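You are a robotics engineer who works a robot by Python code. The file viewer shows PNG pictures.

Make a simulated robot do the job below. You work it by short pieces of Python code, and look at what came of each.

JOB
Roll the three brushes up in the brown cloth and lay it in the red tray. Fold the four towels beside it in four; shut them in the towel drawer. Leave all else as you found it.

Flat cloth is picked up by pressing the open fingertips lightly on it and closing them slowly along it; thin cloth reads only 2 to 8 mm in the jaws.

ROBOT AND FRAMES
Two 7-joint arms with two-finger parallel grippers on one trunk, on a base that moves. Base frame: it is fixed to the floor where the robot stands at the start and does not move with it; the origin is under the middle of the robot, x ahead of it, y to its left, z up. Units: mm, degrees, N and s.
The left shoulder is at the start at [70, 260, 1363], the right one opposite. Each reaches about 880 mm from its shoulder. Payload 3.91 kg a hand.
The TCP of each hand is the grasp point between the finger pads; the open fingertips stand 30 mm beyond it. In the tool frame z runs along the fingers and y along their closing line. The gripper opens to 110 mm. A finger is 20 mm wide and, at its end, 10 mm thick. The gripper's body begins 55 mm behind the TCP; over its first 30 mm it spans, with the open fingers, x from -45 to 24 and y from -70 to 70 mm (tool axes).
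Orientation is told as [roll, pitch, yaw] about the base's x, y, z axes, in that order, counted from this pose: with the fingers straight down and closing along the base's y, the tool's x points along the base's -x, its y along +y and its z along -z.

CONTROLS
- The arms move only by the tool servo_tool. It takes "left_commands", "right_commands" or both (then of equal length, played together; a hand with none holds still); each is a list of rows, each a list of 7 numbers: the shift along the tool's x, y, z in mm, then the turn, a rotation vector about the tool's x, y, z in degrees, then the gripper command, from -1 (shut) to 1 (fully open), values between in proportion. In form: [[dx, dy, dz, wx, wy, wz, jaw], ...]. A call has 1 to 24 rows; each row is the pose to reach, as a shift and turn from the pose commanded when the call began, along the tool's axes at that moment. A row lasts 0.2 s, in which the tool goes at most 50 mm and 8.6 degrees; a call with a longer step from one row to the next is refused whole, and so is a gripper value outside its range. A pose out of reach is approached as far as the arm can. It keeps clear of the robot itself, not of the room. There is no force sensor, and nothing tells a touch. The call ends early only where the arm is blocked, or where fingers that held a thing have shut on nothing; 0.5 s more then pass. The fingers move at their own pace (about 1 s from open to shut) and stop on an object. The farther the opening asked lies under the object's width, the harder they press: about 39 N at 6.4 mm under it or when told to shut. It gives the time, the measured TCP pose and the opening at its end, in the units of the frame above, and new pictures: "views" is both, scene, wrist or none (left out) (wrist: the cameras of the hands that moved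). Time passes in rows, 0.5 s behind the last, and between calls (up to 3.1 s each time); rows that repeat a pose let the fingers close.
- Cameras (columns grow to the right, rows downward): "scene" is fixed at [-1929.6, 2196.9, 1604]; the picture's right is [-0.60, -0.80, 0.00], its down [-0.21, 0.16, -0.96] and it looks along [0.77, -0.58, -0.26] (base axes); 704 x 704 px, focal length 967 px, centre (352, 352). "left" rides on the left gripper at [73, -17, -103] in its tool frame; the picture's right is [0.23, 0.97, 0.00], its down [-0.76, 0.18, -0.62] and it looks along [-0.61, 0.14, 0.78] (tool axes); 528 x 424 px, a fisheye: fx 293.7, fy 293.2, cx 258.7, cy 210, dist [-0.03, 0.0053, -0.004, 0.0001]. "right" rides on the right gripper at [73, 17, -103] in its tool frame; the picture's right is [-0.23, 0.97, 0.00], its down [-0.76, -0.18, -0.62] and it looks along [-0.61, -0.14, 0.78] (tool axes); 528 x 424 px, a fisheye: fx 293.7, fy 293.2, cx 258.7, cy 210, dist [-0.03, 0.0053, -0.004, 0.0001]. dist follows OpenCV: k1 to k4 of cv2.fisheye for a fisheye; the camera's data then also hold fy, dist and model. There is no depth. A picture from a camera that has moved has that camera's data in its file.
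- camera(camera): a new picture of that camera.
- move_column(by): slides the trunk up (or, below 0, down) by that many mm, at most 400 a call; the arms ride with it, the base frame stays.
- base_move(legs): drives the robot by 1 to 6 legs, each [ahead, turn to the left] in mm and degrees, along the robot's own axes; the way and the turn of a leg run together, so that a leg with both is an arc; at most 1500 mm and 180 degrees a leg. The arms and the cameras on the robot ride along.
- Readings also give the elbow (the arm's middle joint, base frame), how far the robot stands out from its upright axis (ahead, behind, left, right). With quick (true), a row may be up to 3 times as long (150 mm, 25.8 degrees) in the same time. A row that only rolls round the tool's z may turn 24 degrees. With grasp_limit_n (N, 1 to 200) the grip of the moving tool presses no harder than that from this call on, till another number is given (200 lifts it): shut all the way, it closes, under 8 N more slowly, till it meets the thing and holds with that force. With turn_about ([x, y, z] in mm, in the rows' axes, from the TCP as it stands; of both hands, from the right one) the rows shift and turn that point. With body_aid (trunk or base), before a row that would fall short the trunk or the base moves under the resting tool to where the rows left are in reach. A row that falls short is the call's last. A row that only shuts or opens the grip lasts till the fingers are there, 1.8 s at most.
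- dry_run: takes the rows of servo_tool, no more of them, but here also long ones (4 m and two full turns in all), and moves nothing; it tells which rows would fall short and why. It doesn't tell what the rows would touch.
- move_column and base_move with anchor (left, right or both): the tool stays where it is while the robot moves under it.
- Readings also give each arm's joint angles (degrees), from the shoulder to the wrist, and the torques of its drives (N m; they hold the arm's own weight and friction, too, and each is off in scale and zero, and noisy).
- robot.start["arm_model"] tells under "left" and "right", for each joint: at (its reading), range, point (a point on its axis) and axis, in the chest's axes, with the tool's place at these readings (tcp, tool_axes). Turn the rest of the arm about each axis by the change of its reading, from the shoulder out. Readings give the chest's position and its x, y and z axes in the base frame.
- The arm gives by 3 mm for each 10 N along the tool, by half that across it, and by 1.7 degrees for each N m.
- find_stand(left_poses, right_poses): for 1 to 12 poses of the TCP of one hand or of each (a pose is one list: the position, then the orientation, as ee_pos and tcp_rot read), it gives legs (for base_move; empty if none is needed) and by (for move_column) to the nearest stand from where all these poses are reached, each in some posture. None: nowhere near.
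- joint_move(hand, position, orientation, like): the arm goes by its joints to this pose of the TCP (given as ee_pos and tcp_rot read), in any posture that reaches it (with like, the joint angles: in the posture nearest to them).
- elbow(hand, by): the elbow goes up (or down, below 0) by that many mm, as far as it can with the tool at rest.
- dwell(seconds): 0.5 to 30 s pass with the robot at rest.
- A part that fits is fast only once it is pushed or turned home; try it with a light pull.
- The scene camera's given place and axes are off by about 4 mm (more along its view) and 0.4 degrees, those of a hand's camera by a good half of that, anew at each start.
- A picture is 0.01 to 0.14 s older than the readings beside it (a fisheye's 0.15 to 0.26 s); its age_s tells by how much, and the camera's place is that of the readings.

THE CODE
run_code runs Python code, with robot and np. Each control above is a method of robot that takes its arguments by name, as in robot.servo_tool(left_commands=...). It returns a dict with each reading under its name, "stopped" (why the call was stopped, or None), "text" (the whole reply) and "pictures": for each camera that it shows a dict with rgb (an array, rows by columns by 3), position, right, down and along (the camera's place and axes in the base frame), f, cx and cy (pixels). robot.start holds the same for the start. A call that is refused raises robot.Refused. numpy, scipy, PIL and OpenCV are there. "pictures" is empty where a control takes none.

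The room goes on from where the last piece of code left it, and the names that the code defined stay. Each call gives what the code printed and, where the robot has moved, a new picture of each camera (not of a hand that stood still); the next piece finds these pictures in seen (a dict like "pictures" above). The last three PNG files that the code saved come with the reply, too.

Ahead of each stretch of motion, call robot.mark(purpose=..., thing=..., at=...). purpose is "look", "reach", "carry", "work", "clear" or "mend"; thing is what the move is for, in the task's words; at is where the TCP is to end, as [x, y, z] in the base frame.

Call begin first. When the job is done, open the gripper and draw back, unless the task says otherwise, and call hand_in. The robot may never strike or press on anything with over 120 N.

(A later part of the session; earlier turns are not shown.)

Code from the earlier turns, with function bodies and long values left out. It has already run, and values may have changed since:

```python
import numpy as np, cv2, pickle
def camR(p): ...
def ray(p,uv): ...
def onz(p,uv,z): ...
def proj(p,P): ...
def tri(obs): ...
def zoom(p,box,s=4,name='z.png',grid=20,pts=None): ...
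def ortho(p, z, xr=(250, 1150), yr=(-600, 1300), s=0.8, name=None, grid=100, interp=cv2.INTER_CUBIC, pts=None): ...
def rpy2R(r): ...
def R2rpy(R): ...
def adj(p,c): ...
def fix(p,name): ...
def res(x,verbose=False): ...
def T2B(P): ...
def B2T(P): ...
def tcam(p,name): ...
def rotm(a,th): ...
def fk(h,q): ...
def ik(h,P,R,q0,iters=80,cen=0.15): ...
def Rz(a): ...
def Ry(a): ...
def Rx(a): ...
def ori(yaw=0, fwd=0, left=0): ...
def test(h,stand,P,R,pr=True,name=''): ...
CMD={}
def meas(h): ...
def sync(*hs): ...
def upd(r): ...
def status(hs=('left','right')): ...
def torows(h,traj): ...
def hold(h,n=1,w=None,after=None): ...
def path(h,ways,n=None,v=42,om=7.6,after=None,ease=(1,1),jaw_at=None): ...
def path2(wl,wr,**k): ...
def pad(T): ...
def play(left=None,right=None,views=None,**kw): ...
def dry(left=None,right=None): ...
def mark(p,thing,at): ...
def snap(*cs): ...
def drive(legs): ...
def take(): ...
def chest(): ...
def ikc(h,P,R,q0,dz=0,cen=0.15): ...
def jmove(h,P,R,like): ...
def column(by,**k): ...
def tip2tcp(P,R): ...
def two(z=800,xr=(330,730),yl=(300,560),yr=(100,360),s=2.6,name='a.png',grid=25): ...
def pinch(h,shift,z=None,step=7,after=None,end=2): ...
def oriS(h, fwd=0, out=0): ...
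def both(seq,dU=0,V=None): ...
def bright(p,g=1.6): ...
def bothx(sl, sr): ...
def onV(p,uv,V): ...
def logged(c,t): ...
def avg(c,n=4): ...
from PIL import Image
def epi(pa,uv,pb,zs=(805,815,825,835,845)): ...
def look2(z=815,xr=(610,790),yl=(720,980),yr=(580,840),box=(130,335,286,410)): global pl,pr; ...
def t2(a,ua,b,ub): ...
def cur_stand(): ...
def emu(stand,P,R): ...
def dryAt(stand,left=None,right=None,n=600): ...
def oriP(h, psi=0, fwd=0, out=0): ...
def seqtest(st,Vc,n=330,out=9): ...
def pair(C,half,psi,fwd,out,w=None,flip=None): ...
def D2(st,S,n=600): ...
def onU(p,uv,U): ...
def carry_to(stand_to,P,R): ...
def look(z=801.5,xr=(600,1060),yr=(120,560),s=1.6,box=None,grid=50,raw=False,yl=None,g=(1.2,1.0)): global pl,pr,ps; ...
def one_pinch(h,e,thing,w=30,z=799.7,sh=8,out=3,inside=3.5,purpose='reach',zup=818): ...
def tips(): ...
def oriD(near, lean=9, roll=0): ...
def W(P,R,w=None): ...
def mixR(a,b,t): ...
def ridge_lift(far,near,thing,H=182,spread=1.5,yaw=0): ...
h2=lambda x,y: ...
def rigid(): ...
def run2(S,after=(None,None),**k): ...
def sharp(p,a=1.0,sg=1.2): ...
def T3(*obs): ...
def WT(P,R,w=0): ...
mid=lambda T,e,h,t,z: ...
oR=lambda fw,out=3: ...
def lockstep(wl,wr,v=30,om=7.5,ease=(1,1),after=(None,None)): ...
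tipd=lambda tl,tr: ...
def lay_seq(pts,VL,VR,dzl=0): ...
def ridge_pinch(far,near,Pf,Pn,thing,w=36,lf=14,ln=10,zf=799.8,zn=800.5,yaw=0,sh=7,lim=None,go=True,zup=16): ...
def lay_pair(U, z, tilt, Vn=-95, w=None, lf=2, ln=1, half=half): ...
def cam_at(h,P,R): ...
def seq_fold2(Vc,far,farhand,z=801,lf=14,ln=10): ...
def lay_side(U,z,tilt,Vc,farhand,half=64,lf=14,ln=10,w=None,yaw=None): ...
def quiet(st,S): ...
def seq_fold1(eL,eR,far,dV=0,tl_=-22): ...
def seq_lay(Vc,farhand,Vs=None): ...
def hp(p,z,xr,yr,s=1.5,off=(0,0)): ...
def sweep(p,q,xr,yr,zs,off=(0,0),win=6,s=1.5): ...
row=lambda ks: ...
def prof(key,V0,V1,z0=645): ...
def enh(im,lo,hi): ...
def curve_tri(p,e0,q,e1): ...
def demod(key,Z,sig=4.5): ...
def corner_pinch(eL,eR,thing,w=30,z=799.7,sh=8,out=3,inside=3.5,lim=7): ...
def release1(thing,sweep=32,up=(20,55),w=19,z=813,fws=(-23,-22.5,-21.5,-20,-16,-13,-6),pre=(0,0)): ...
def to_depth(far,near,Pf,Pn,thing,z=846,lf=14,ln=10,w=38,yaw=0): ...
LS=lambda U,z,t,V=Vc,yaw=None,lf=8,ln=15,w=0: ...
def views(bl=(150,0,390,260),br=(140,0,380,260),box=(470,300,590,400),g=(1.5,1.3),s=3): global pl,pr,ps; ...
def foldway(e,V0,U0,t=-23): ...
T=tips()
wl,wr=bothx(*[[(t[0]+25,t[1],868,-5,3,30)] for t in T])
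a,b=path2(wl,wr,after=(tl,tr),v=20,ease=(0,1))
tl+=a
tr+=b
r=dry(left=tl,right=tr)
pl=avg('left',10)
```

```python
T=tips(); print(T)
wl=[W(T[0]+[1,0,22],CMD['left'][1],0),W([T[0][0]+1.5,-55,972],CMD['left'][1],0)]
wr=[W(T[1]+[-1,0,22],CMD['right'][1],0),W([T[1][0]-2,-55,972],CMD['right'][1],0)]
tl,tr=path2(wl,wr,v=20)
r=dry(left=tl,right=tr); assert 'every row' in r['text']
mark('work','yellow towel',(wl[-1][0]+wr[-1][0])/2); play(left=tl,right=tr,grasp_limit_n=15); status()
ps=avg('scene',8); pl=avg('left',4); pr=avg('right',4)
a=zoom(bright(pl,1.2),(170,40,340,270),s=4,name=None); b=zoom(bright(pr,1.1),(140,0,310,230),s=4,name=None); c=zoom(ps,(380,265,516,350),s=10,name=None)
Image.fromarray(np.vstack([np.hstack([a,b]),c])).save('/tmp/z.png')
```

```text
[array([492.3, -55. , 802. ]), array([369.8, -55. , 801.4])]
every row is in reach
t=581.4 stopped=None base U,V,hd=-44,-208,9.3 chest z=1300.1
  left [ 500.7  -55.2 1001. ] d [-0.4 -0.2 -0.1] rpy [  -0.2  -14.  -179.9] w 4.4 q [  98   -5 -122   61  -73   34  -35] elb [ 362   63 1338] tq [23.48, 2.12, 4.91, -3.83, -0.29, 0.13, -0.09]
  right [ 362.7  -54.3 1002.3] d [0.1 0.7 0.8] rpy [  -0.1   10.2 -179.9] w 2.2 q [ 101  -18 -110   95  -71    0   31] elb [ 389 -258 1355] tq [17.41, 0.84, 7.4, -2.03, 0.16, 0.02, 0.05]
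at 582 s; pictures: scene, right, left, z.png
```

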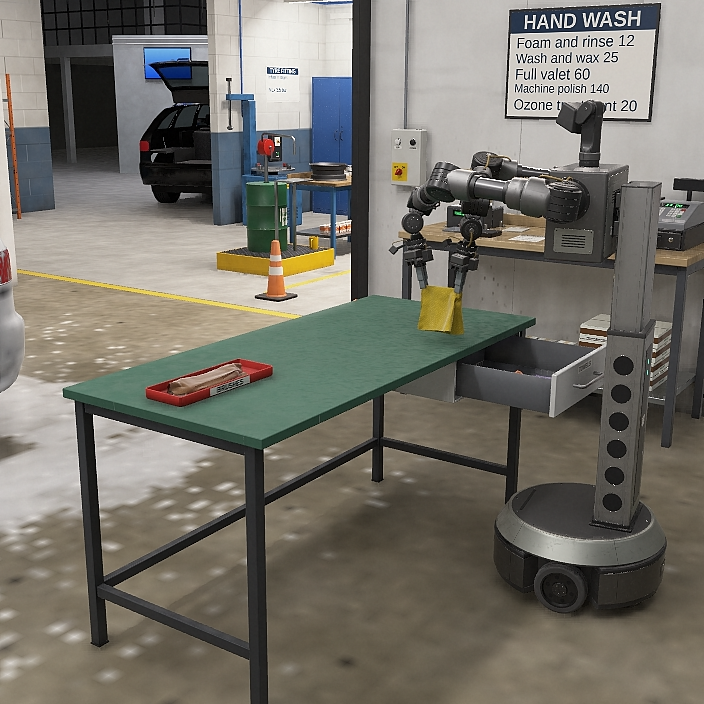

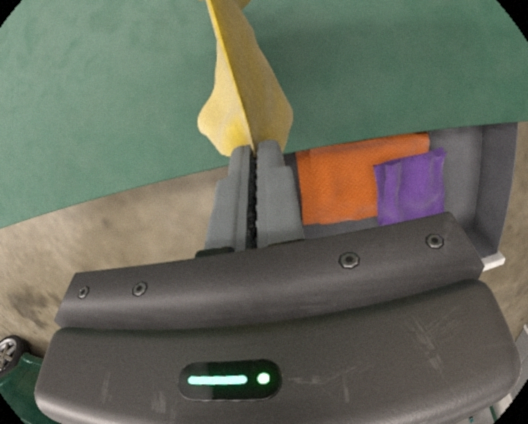

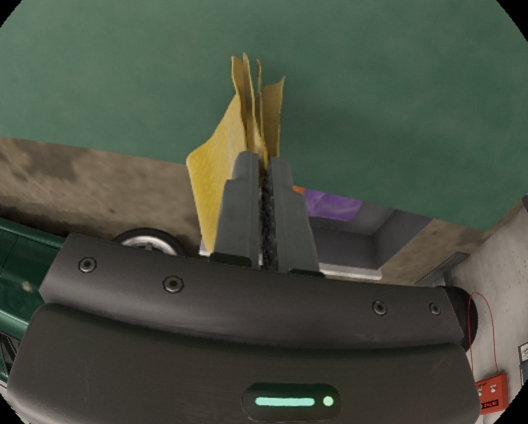

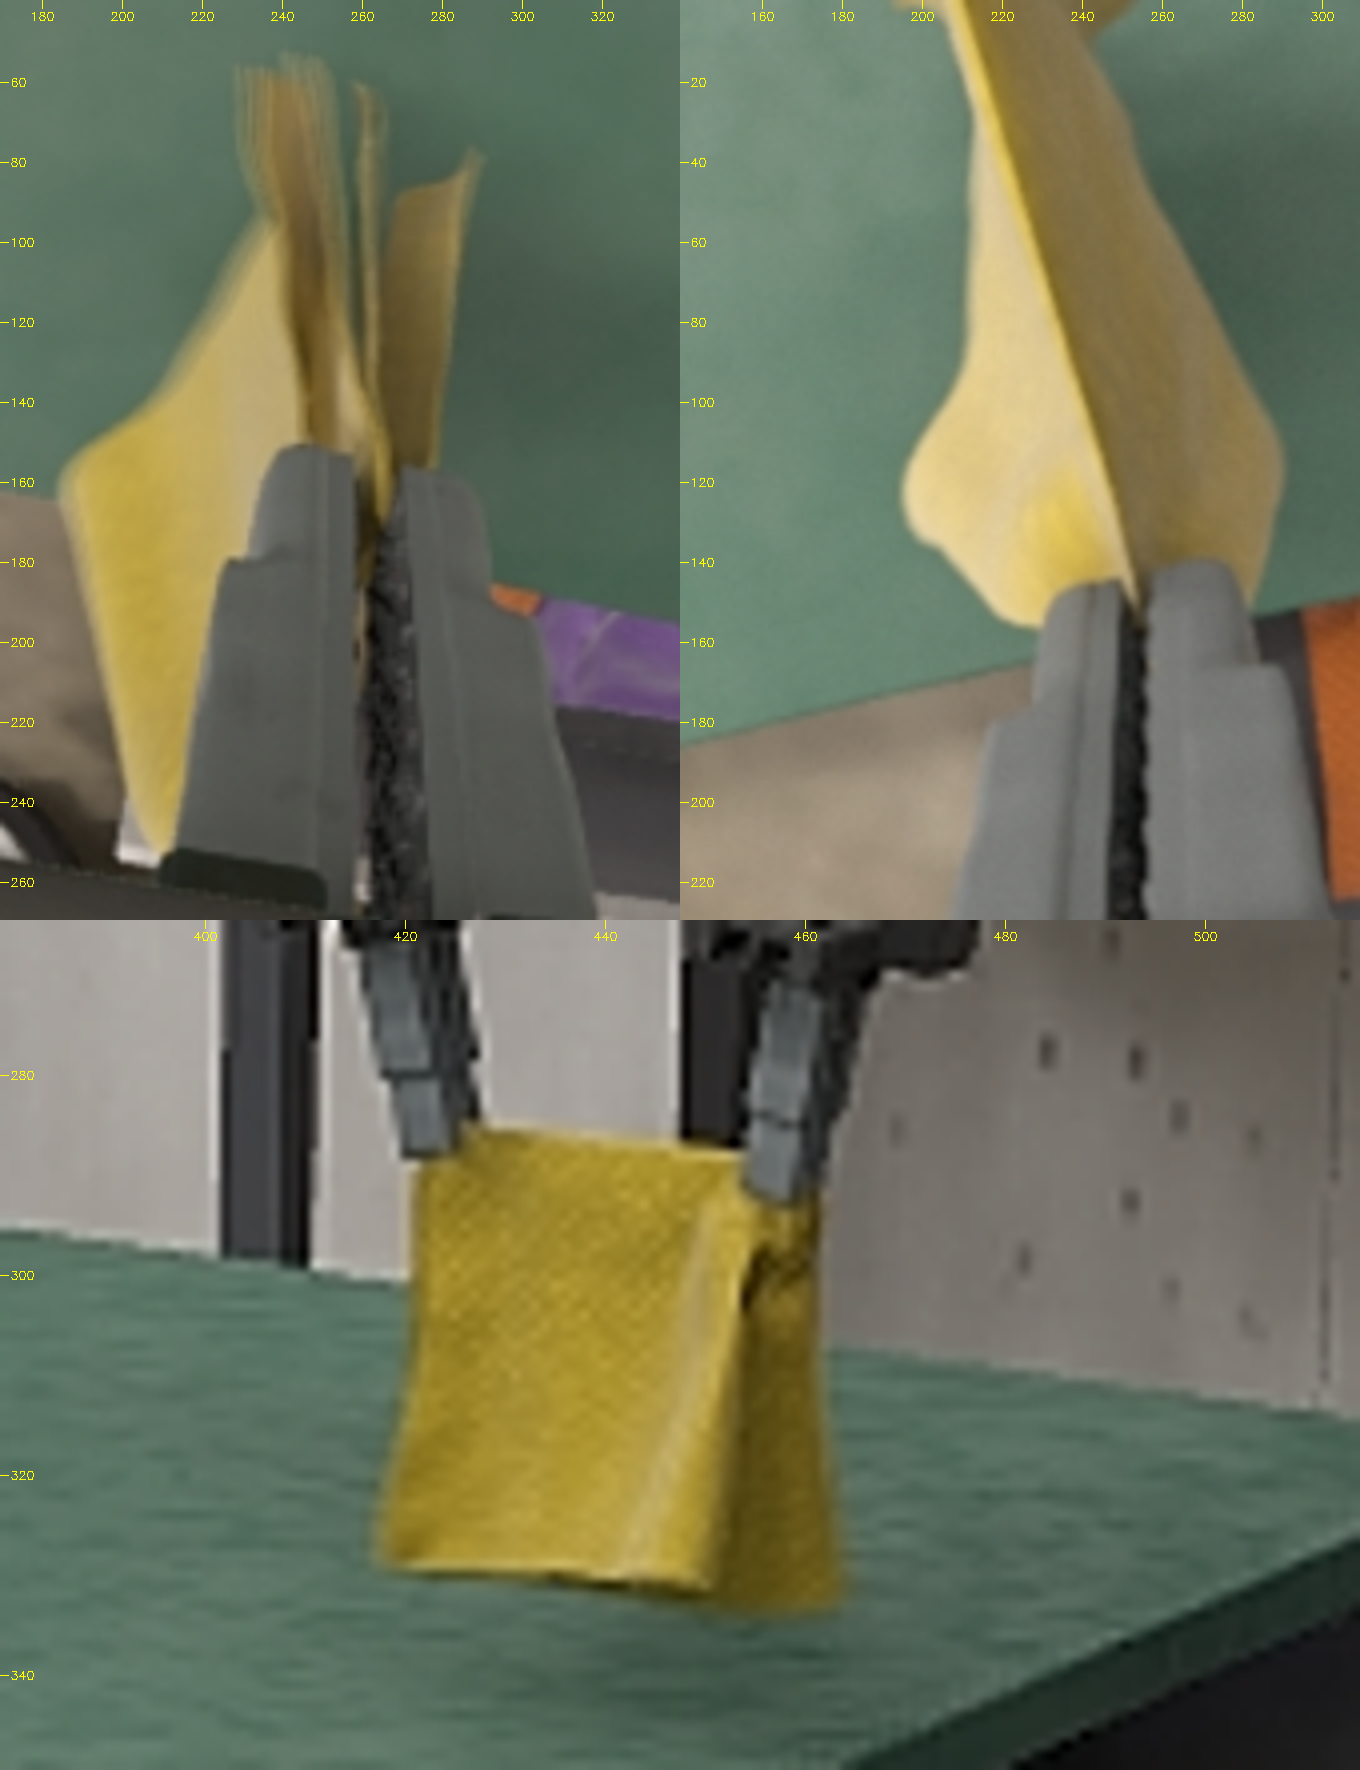

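```python
print('+V lobe',tri([(pl,(185,162)),(pr,(196,122))]),tri([(ps,(446,331)),(pr,(196,122))]))
print('-V lobe',tri([(ps,(462,333)),(pr,(290,116))]))
for uv in[(231,57),(245,54),(261,61),(288,78),(269,88)]: print(uv,onz(pl,uv,838))
T=tips(); hf=np.linalg.norm(T[0]-T[1])/2; print(hf)
Vc=-140
LY=lambda U,z,t,V=Vc,yaw=None,lf=8,ln=15,w=0:lay_side(U,z,t,V,'left',half=hf,lf=lf,ln=ln,w=w,yaw=yaw)
S1=[LY(385,965,0,-85,yaw=38,lf=11,ln=13),LY(318,952,-3,-122,yaw=76),LY(283,915,-2)]
A=[LY(285,804,12),LY(285,793,14),LY(246,788,12),LY(196,766,4),LY(126,702,-13),LY(100,668,-19),LY(80,665,-23),LY(84,708,-21),LY(170,820,-10)]
B=[LY(170,850,-15),LY(75,800,-25),LY(58,775,-25),LY(100,770,-20),LY(150,750,-8),LY(200,700,8),LY(225,668,18),LY(245,666,22),LY(230,720,15),LY(200,800,0)]
print('-U',quiet(cur_stand(),S1+A)); print('+U',quiet(cur_stand(),S1+B))
```

```text
+V lobe (array([380. ,   7.3, 863.5]), [array([ 1.8, -0.2]), array([-2. ,  0.9])]) (array([376.4,   7.6, 851.5]), [array([-0.8, -0. ]), array([1.9, 1.9])])
-V lobe (array([359.8, -77.3, 829.8]), [array([-0.2,  0. ]), array([0.4, 0.4])])
(231, 57) [493.  -17.7 838. ]
(245, 54) [498.5 -29.  838. ]
(261, 61) [495.  -43.9 838. ]
(288, 78) [484.7 -70.9 838. ]
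(269, 88) [469.8 -57.2 838. ]
62.97448260355904
-U OK
+U OK
at 585 s; pictures: scene
```

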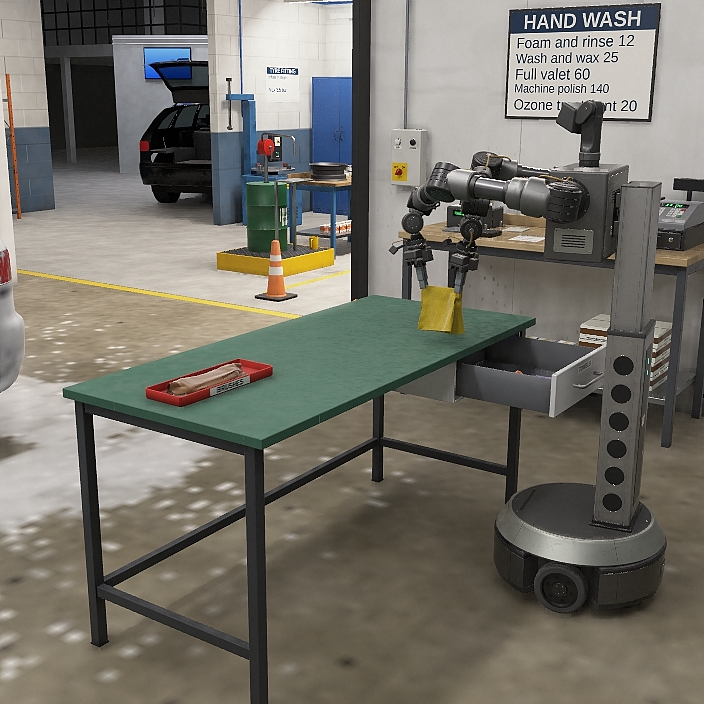

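```python
Vc=-135
LY=lambda U,z,t,V=Vc,yaw=None,lf=3,ln=20,w=0:lay_side(U,z,t,V,'left',half=hf,lf=lf,ln=ln,w=w,yaw=yaw)
S1=[LY(385,968,0,-85,yaw=38,lf=10,ln=14),LY(315,955,-4,-120,yaw=74,lf=6,ln=17),LY(245,915,-9),LY(130,845,-19),LY(66,802,-24),LY(56,780,-24)]
S2=[LY(58,770,-24),LY(80,764,-22),LY(110,757,-17)]
S3=[LY(152,740,-7),LY(192,705,7),LY(216,672,16),LY(224,664,18),LY(242,662,22),LY(238,700,18),LY(210,800,0)]
print(quiet(cur_stand(),S1+S2+S3))
tl,tr=lockstep([s[0] for s in S1],[s[1] for s in S1],v=30,om=7.5); print(len(tl),tipd(tl,tr))
r=dry(left=tl,right=tr); assert 'every row' in r['text']
mark('carry','yellow towel',(S3[3][0][0]+S3[3][1][0])/2); play(left=tl,right=tr); status()
views(bl=(130,0,370,260),br=(130,0,370,260),box=(470,310,620,420))
```

```text
OK
23 [126, 125, 125, 125, 125, 126, 126, 126, 125, 125, 126, 126, 126, 126, 126, 126, 126, 126, 126, 126, 126, 126, 126]
every row is in reach
t=589.9 stopped=None base U,V,hd=-44,-208,9.3 chest z=1298.9
  left [ 67.8 -70.3 806.7] d [-0.4  0.2 -0.7] rpy [-23.9  -2.9 -88.7] w 4.1 q [  58   10 -121  124  -67  -24  103] elb [ 287  148 1088] tq [12.8, 0.56, 2.33, 4.86, -0.35, 0.51, -0.03]
  right [  67.1 -207.6  804.8] d [-0.4  0.6 -1. ] rpy [-25.2  18.1 -98.3] w 2.2 q [  53   10 -125  123  -38  -39  -77] elb [ 363 -447 1059] tq [11.89, -2.16, 4.27, 5.32, 0.53, 0.4, 0.02]
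at 591 s; pictures: scene, right, left, z.png
```

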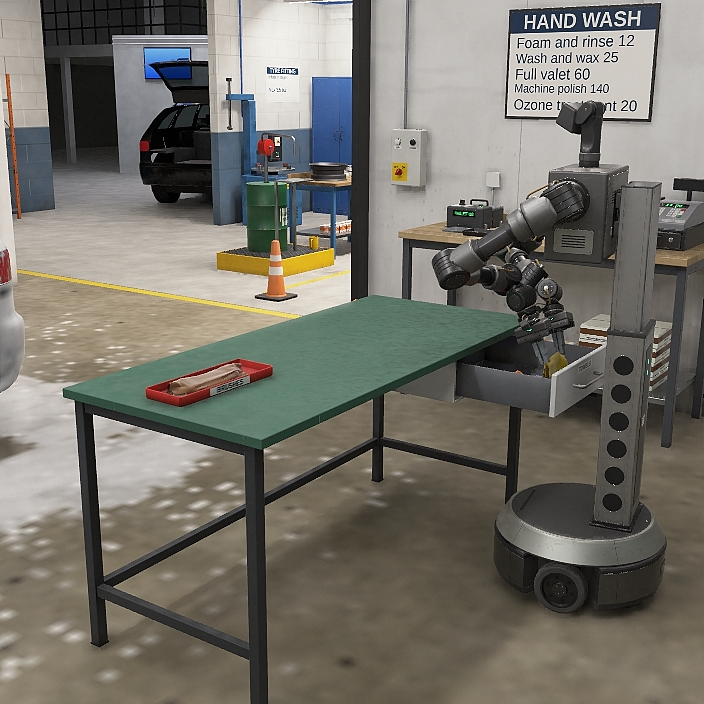

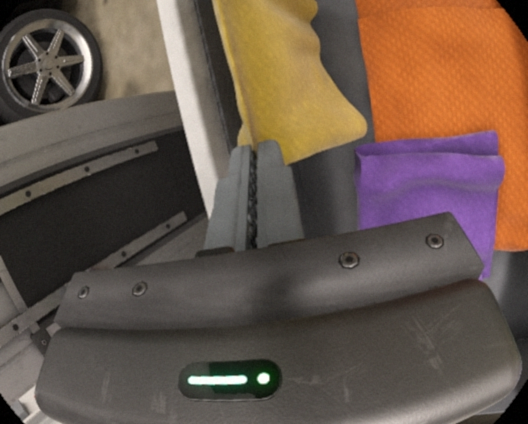

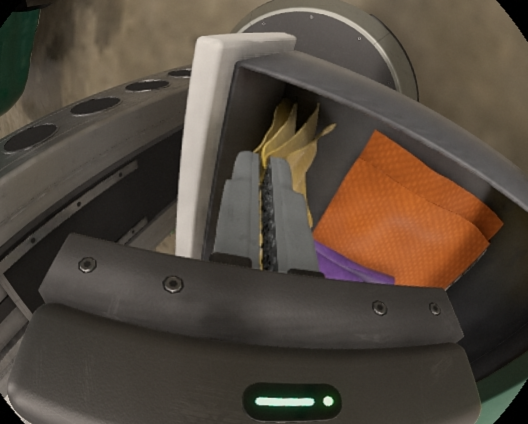

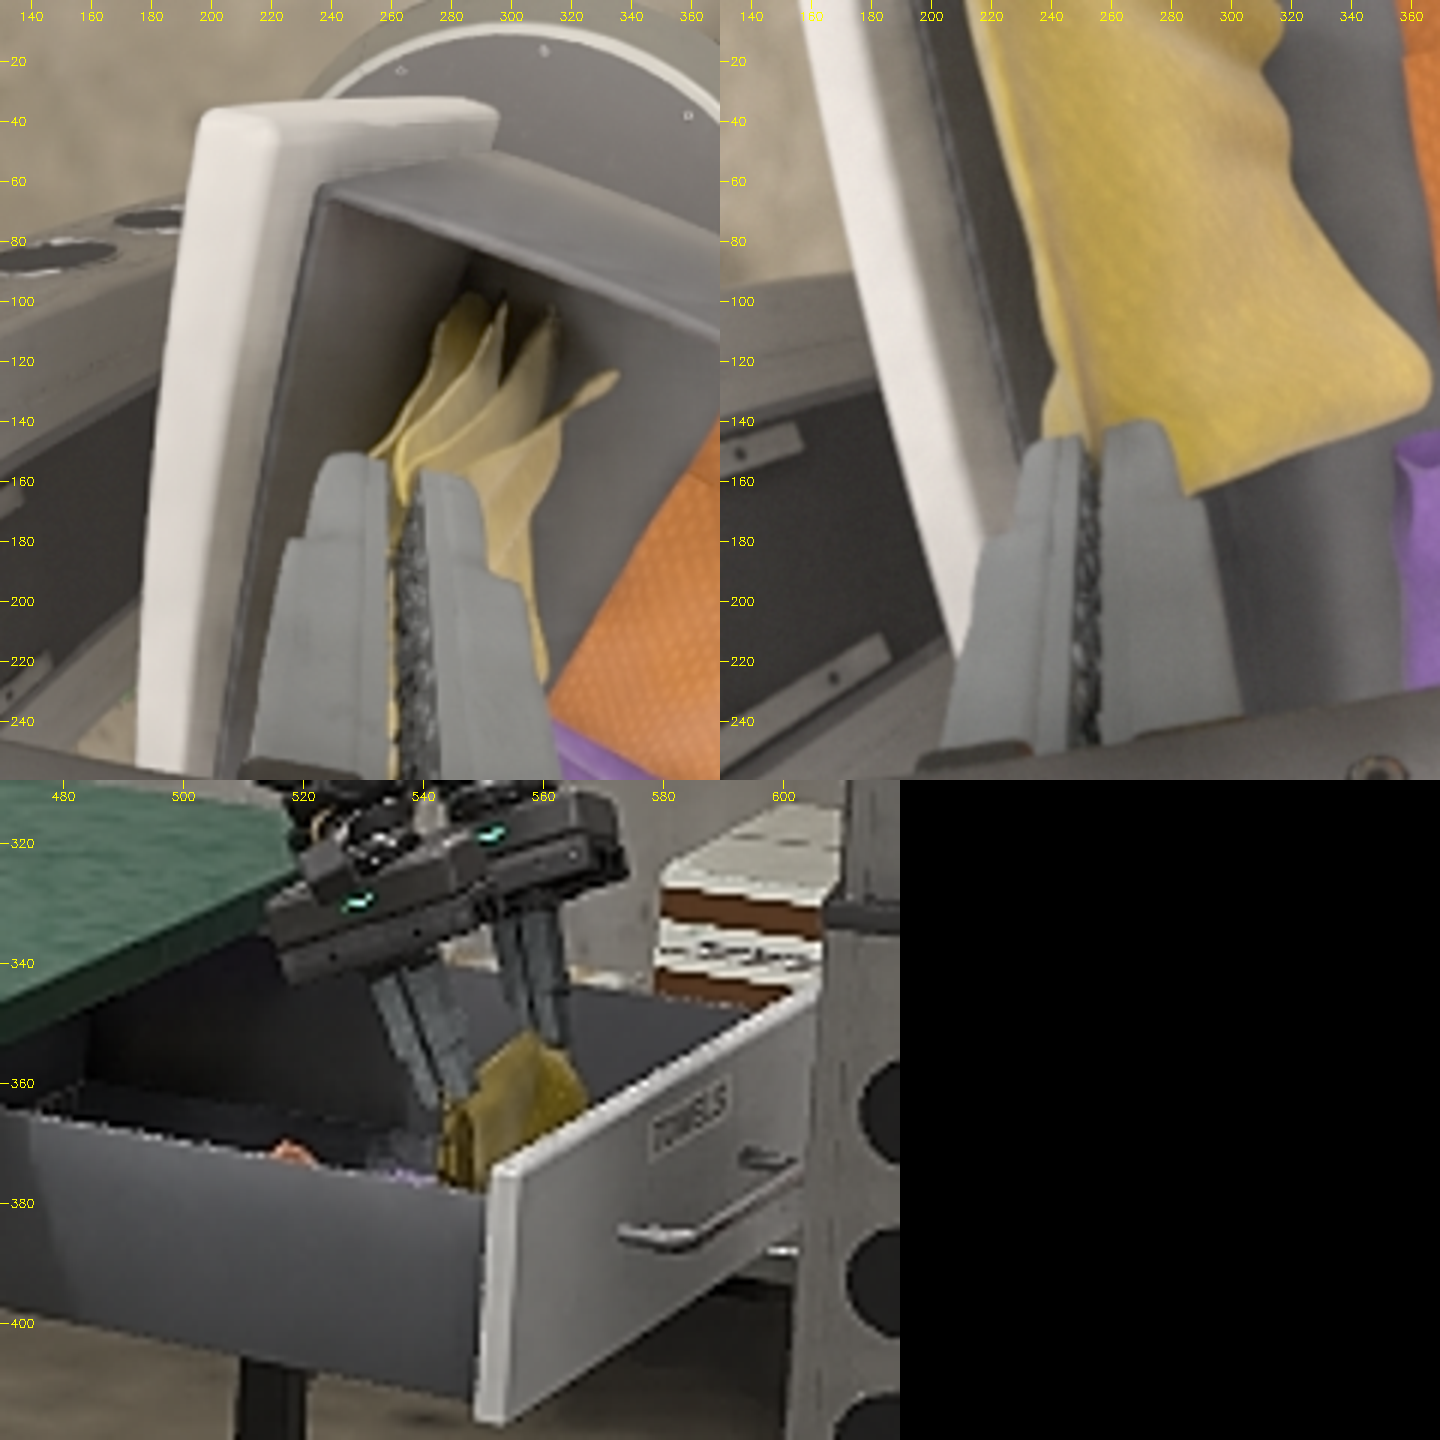

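```python
print(tri([(pl,(312,222)),(pr,(366,126))]))
print(onz(pr,(366,126),640),onz(pr,(357,148),645),onz(pr,(372,135),635),onz(pr,(318,50),640))
for uv in[(335,124),(314,102),(297,99),(288,97)]: print(uv,onz(pl,uv,642))
```

```text
(array([  90.9, -200.1,  638.1]), [array([0.5, 0.1]), array([-0.6,  0.2])])
[  91.8 -199.8  640. ] [  81.  -218.5  645. ] [  95.4 -209.2  635. ] [  61.8 -122.2  640. ]
(335, 124) [ 71.9 -80.5 642. ]
(314, 102) [ 46.7 -68.5 642. ]
(297, 99) [ 30.6 -72.  642. ]
(288, 97) [ 21.8 -73.4 642. ]
at 591 s; pictures: none, as the robot has not moved
```

```python
S2=[LY(55,771,-24),LY(66,766,-23),LY(92,763,-20),LY(120,756,-15),LY(140,746,-10)]
tl=[s[0] for s in S2]; tr=[s[1] for s in S2]
r=dry(left=tl,right=tr); assert 'every row' in r['text']
play(left=tl,right=tr); status(); views(bl=(130,20,370,260),br=(130,0,370,240),box=None,s=3,g=(1.7,1.3))
```

```text
every row is in reach
t=592.0 stopped=None base U,V,hd=-44,-208,9.3 chest z=1298.7
  left [145.7 -70.4 775.5] d [ 0.5  0.  -0. ] rpy [-10.2  -2.9 -89.5] w 4.1 q [  60   10 -121  117  -66  -33   95] elb [ 291  152 1096] tq [14.6, 0.07, 3.18, 4.05, -0.53, 0.27, -0.1]
  right [ 144.9 -207.5  773.7] d [ 0.   0.7 -0.1] rpy [-10.9  19.7 -93.6] w 2.2 q [  56   12 -126  118  -35  -44  -86] elb [ 376 -459 1075] tq [13.51, -2.6, 4.43, 4.78, 0.28, 0.06, 0.08]
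at 592 s; pictures: scene, right, left, z.png
```

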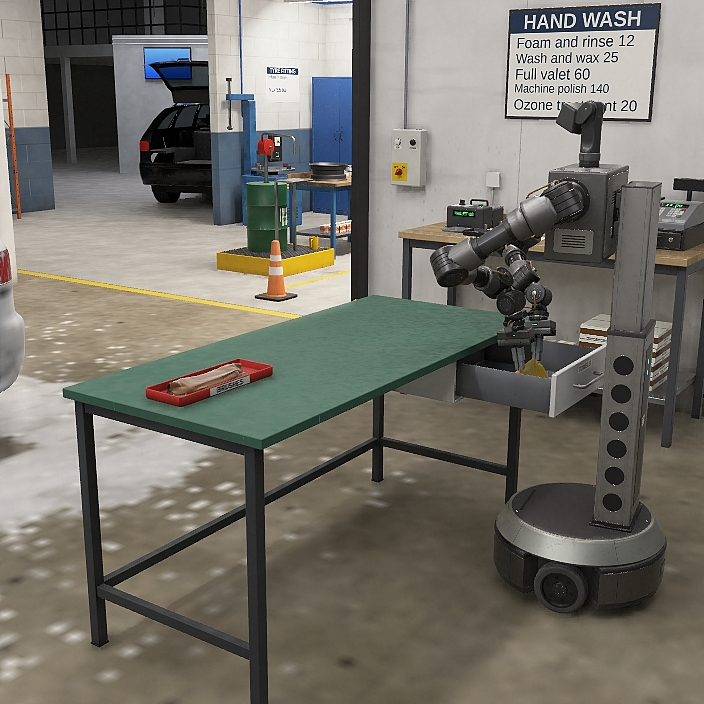

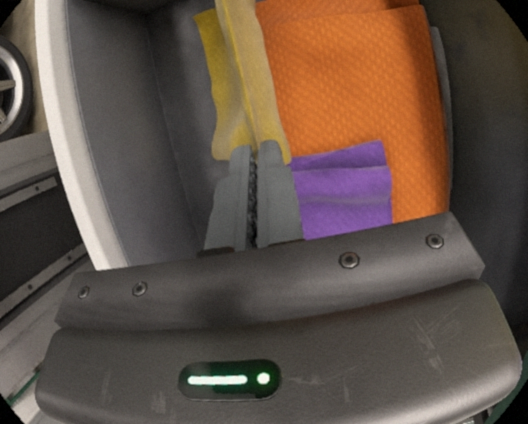

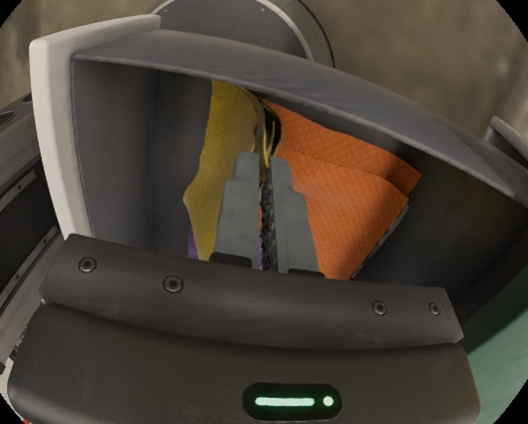

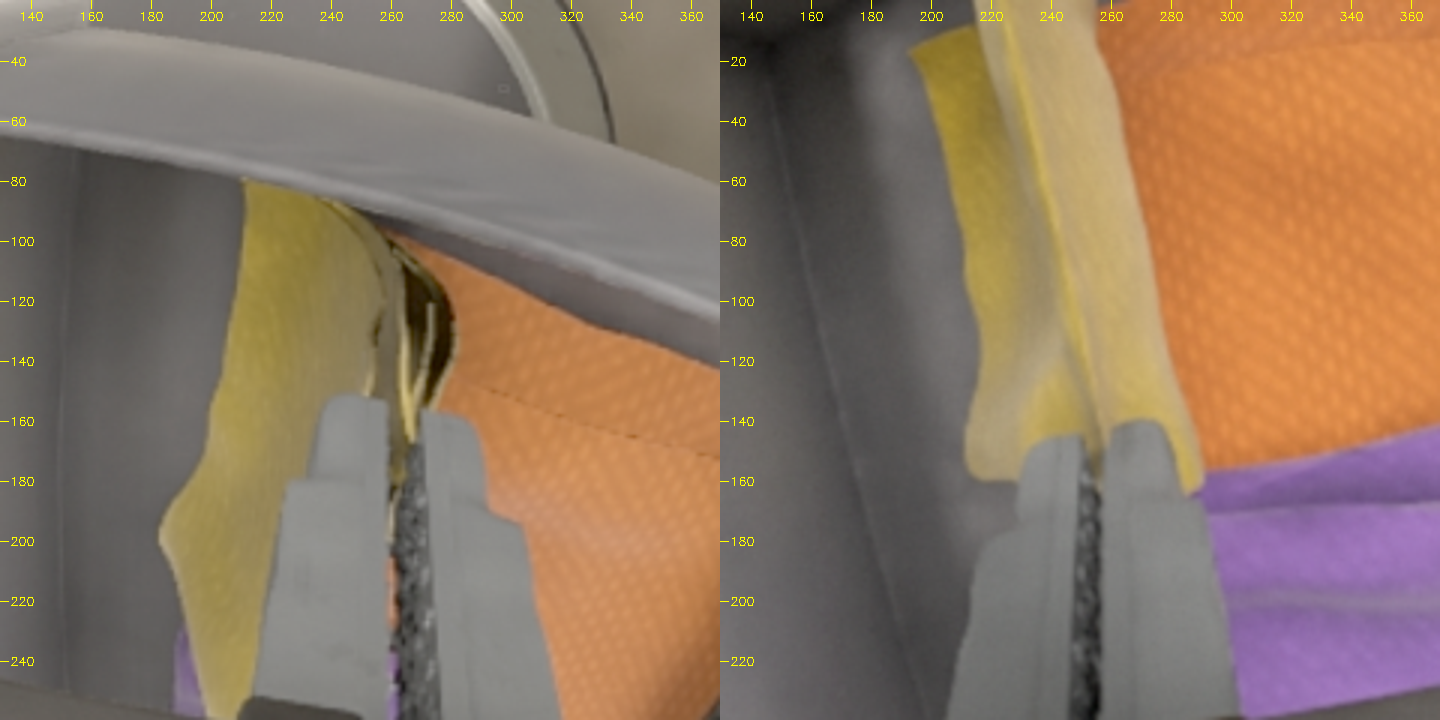

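```python
print(onz(pl,(211,80),637),onz(pr,(193,16),637),onz(pr,(211,150),660))
S3=[LY(168,728,-1),LY(198,698,9),LY(217,672,16),LY(224,664,18)]
tl,tr=lockstep([s[0] for s in S3],[s[1] for s in S3],v=26); print(len(tl))
r=dry(left=tl,right=tr); assert 'every row' in r['text']
mark('carry','yellow towel',(S3[-1][0][0]+S3[-1][1][0])/2); play(left=tl,right=tr); status(); views(bl=(10,20,310,280),br=(10,0,310,260),box=None,g=(1.7,1.3))
```

```text
[ 73.5 -65.6 637. ] [ 76.3 -60.8 637. ] [  74.6 -193.3  660. ]
7
every row is in reach
t=593.8 stopped=None base U,V,hd=-44,-208,9.3 chest z=1298.8
  left [214.9 -70.2 692.7] d [0.1 0.3 0.2] rpy [ 18.3  -2.9 -91. ] w 4.1 q [  51   14 -128  103  -33  -64   62] elb [ 247  168 1048] tq [12.7, 0.76, 3.0, 3.35, -0.17, -0.15, -0.08]
  right [ 215.4 -207.5  690.7] d [ 0.2  0.7 -0.1] rpy [ 18.8  19.2 -83.5] w 2.2 q [  45   14 -133  102    6  -63 -133] elb [ 327 -480 1022] tq [11.42, -1.72, 3.4, 3.67, 0.6, -0.21, 0.04]
at 594 s; pictures: scene, right, left, z.png
```

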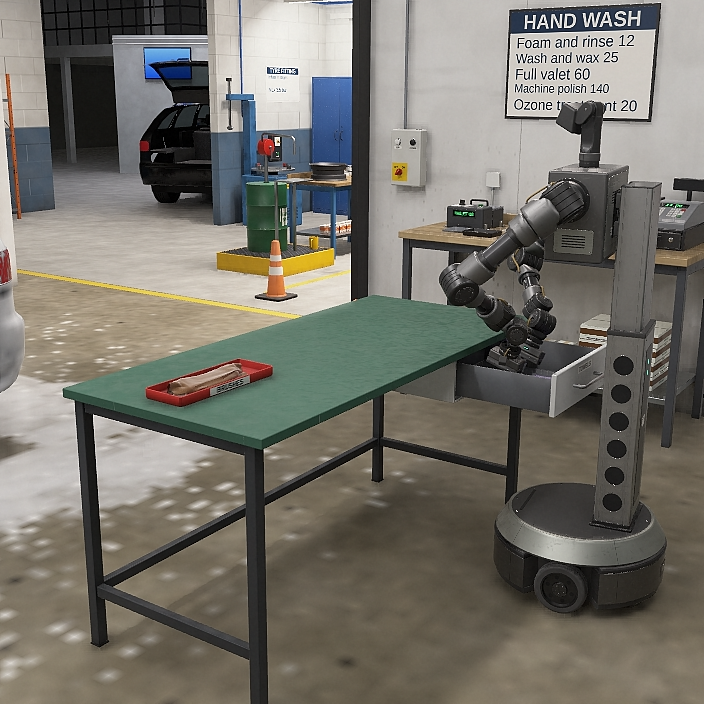

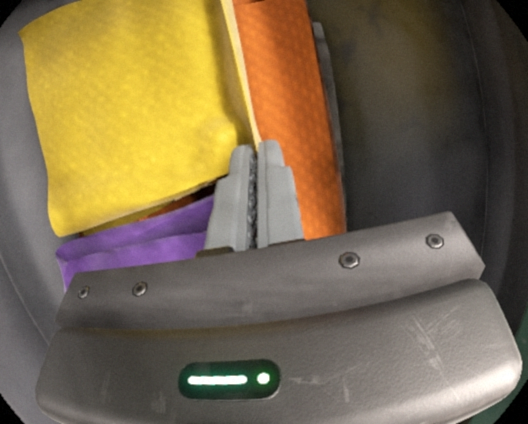

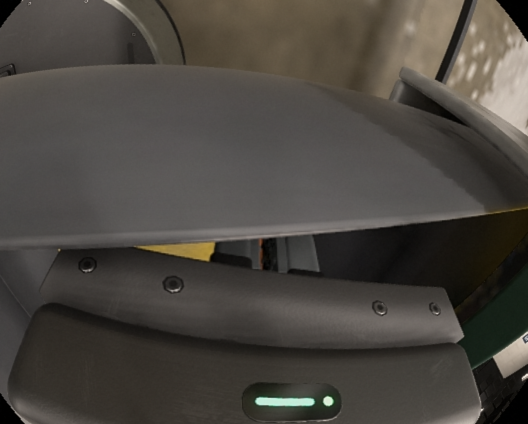

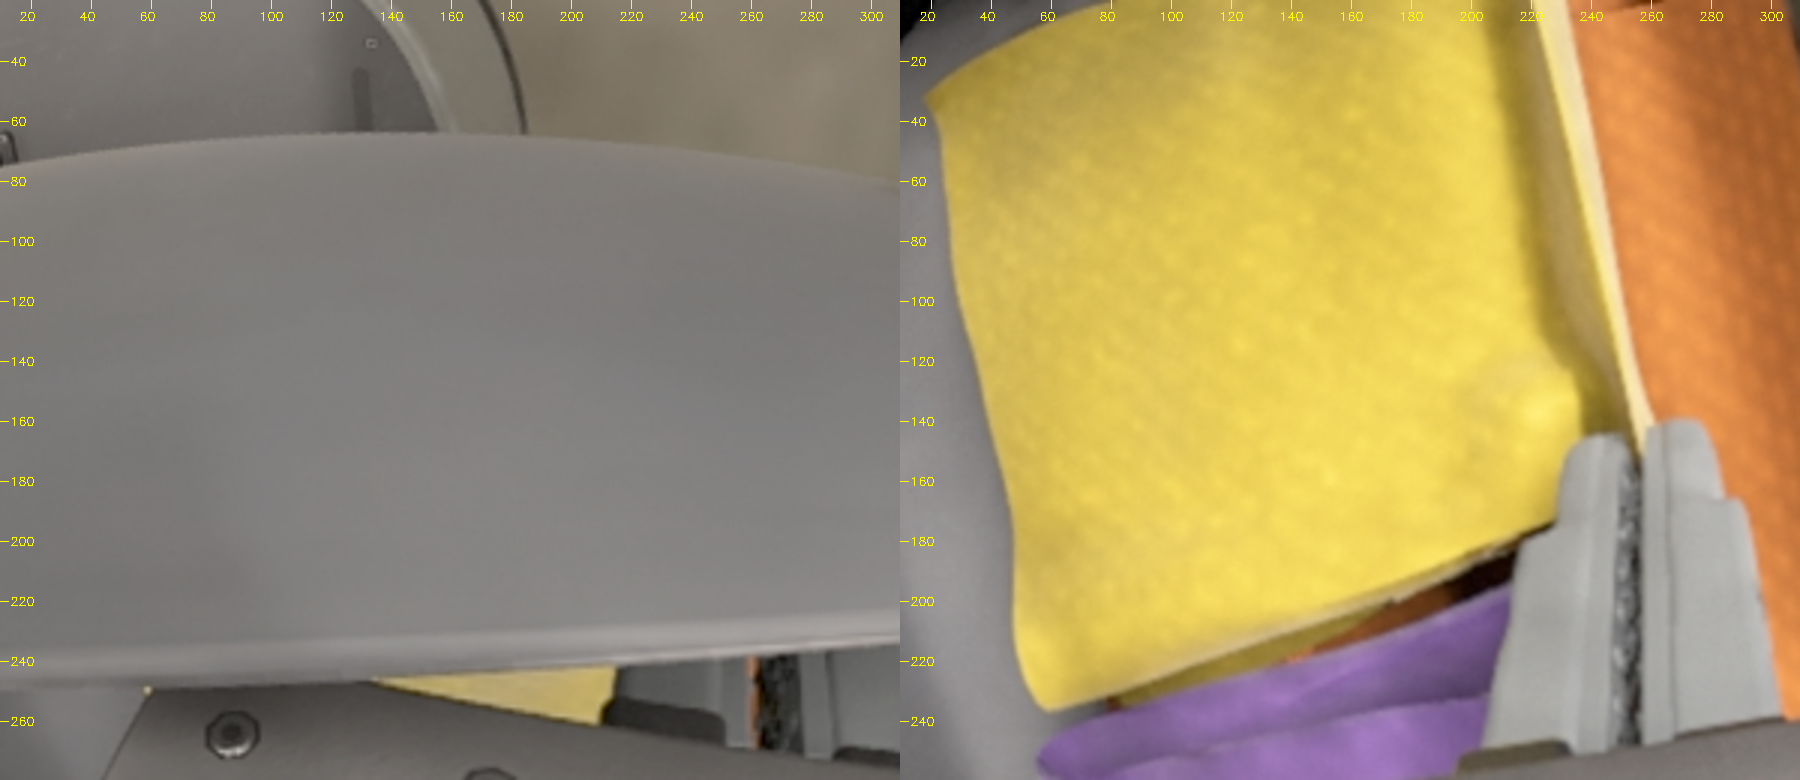

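```python
tl=[];tr=[]
for U,z,t in [(225.5,663,18),(228,662,18.5),(232,661,19)]:
    a,b=LY(U,z,t,w=20); tl.append(a); tr.append(b)
S=[LY(245,660,21,w=20),LY(247,675,20,w=23),LY(238,708,16,w=26),LY(200,820,0,w=30)]
S[-1]=[W((195,-95,825),Rz(90)@oriD(False,3),30),W((195,-270,825),Rz(75)@oriD(True,8),30)]
a,b=run2(S,after=(tl,tr),v=22,ease=(0,1)); tl+=a; tr+=b
print(len(tl)); r=dry(left=tl,right=tr); assert 'every row' in r['text']
mark('clear','yellow towel',(S[-1][0][0]+S[-1][1][0])/2); play(left=tl,right=tr); status()
look(z=650,xr=(20,320),yr=(-450,-30),s=1.6,raw=True,g=(1.5,1.3))
```

```text
14
every row is in reach
t=597.4 stopped=None base U,V,hd=-44,-208,9.3 chest z=1298.9
  left [194.3 -92.8 855.2] d [-0.7  0.7  0.2] rpy [  0.2  -2.8 -89.9] w 29.2 q [  74    1 -121  128  -73  -33  117] elb [ 342   96 1176] tq [14.94, 0.11, 5.01, 2.7, -0.07, 0.2, -0.1]
  right [ 193.9 -273.4  854.2] d [-0.   0.7 -0.5] rpy [   0.     8.2 -104.9] w 29.2 q [  70    1 -126  137  -77  -48  -20] elb [ 411 -382 1152] tq [14.2, -2.93, 4.42, 3.5, 0.06, -0.15, 0.04]
at 597 s; pictures: scene, right, left, o.png, left_now.png, right_now.png
```

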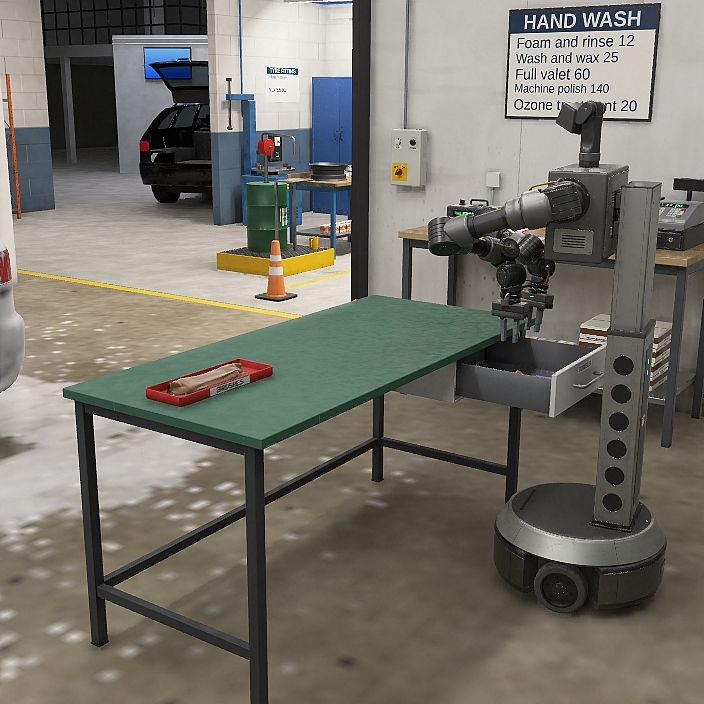

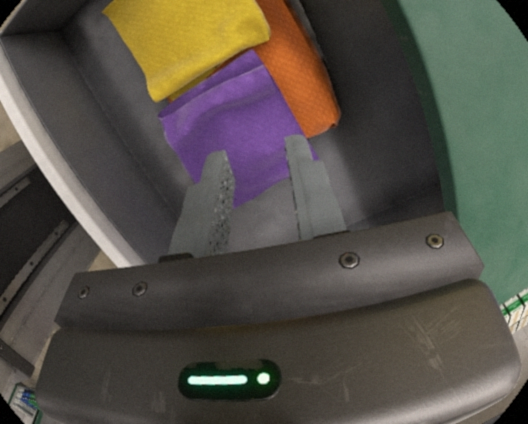

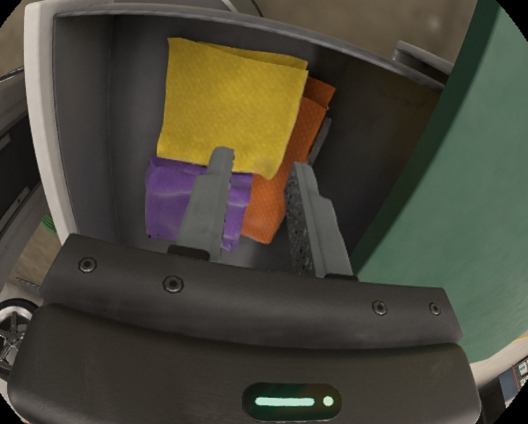

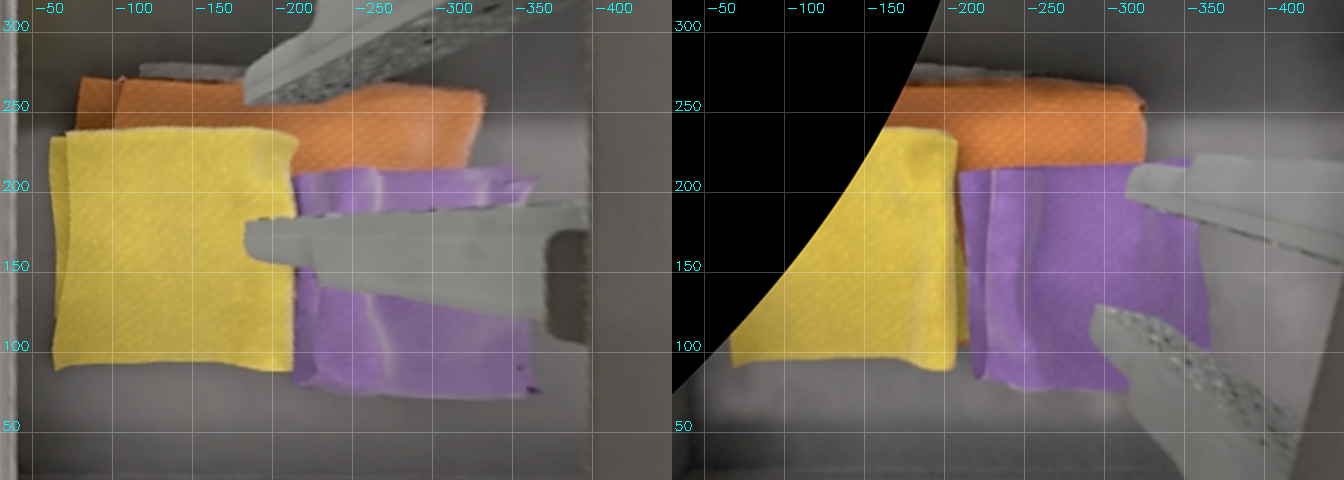

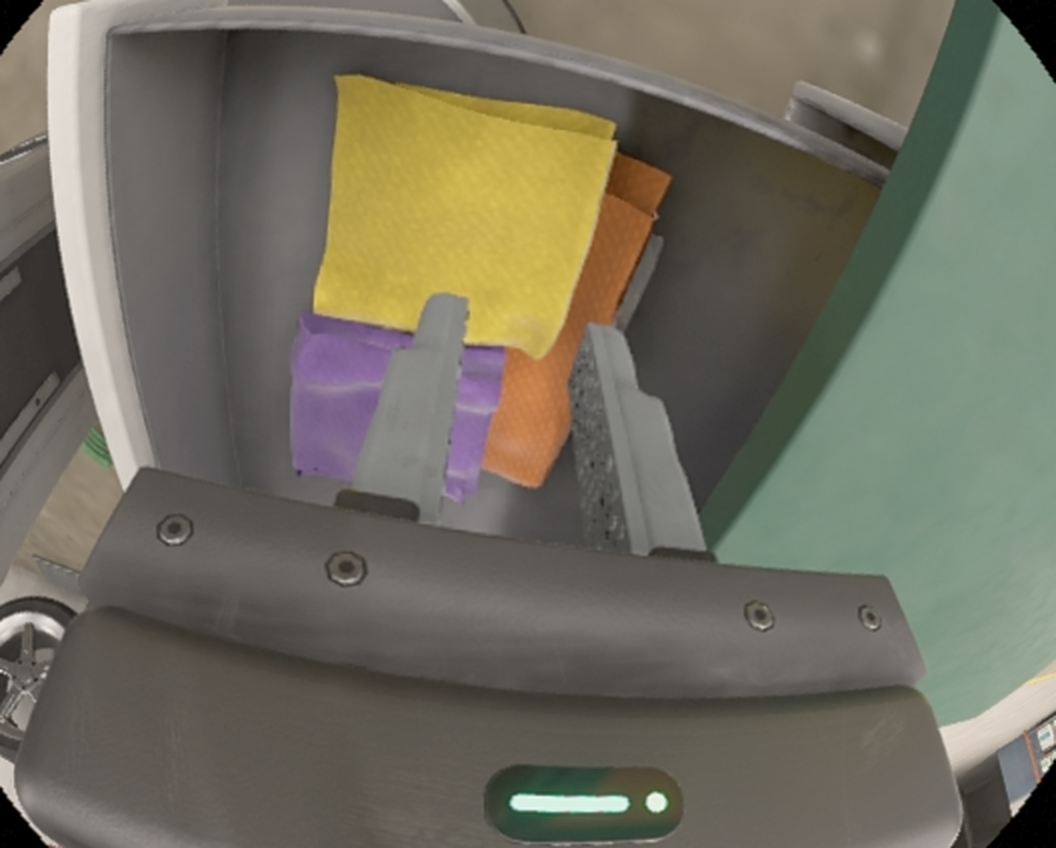

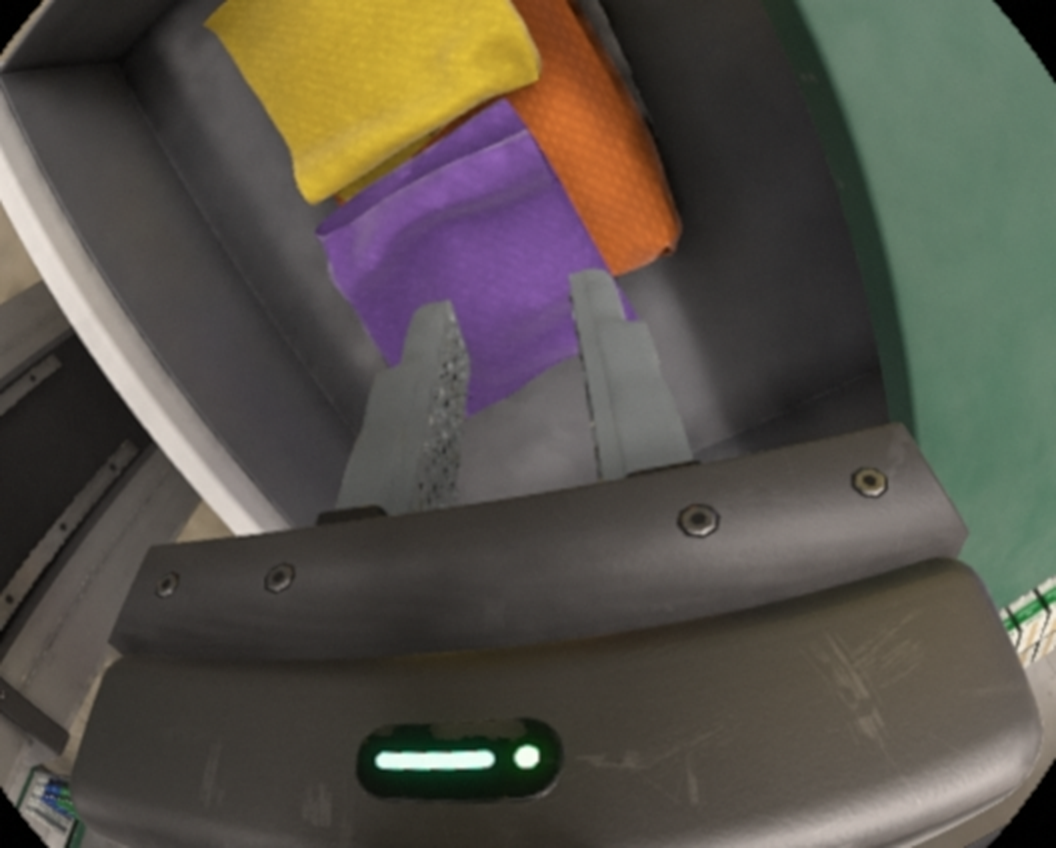

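```python
def push_seq(hand,V,fw0,fw1,z=724,yaw=180):
    f=lambda U,zz,fw:W((U,V,zz),ori(yaw,fw),0)
    return [f(-50,790,fw0*.6),f(-22,z,fw0)]+[f(U,z,fw0+(fw1-fw0)*min(1,max(0,U)/250)) for U in(0,80,160,240,300,340)]+[f(230,z+40,fw1)]
for U0 in(-300,-340,-380):
    for fw0,fw1 in((45,65),(55,70),(65,65)):
        st=(U0,-228,0,1299)
        R_=push_seq('right',-270,fw0,fw1); L_=[W((U0+330,-20,900),oriS('left',0,3),30)]*len(R_)
        print(U0,fw0,fw1,quiet(st,list(zip(L_,R_))))
```

```text
-300 45 65 right: row 1, 2, 3, 4, 5, 6 (row 1: joint 2, 5 at its end; short by 36.0 mm and 34.0 degrees
-300 55 70 right: row 1, 2, 3, 4, 5, 6, 7 (row 1: joint 2, 3, 5 at its end; short by 44.0 mm and 42.0 degrees
-300 65 65 right: row 1, 2, 3, 4, 5, 6 (row 1: joint 2, 3, 5 at its end; short by 50.0 mm and 48.0 degrees
-340 45 65 right: row 1, 2, 3, 4, 5 (row 1: joint 2, 5 at its end; short by 22.0 mm and 18.0 degrees
-340 55 70 right: row 1, 2, 3, 4, 5, 6, 7 (row 1: joint 2, 3, 5 at its end; short by 42.0 mm and 34.0 degrees
-340 65 65 right: row 1, 2, 3, 4, 5 (row 1: joint 2, 3, 5 at its end; short by 52.0 mm and 43.0 degrees
-380 45 65 right: row 2, 3, 4, 8 (row 2: the arm would meet the robot's body; short by 63.0 mm and 17.0 degrees
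-380 55 70 right: row 1, 2, 3, 4, 8 (row 1: joint 2, 3, 5 at its end; short by 31.0 mm and 20.0 degrees
-380 65 65 right: row 1, 2, 3, 4, 5, 8 (row 1: joint 2, 3, 5 at its end; short by 54.0 mm and 35.0 degrees
at 597 s; pictures: scene
```

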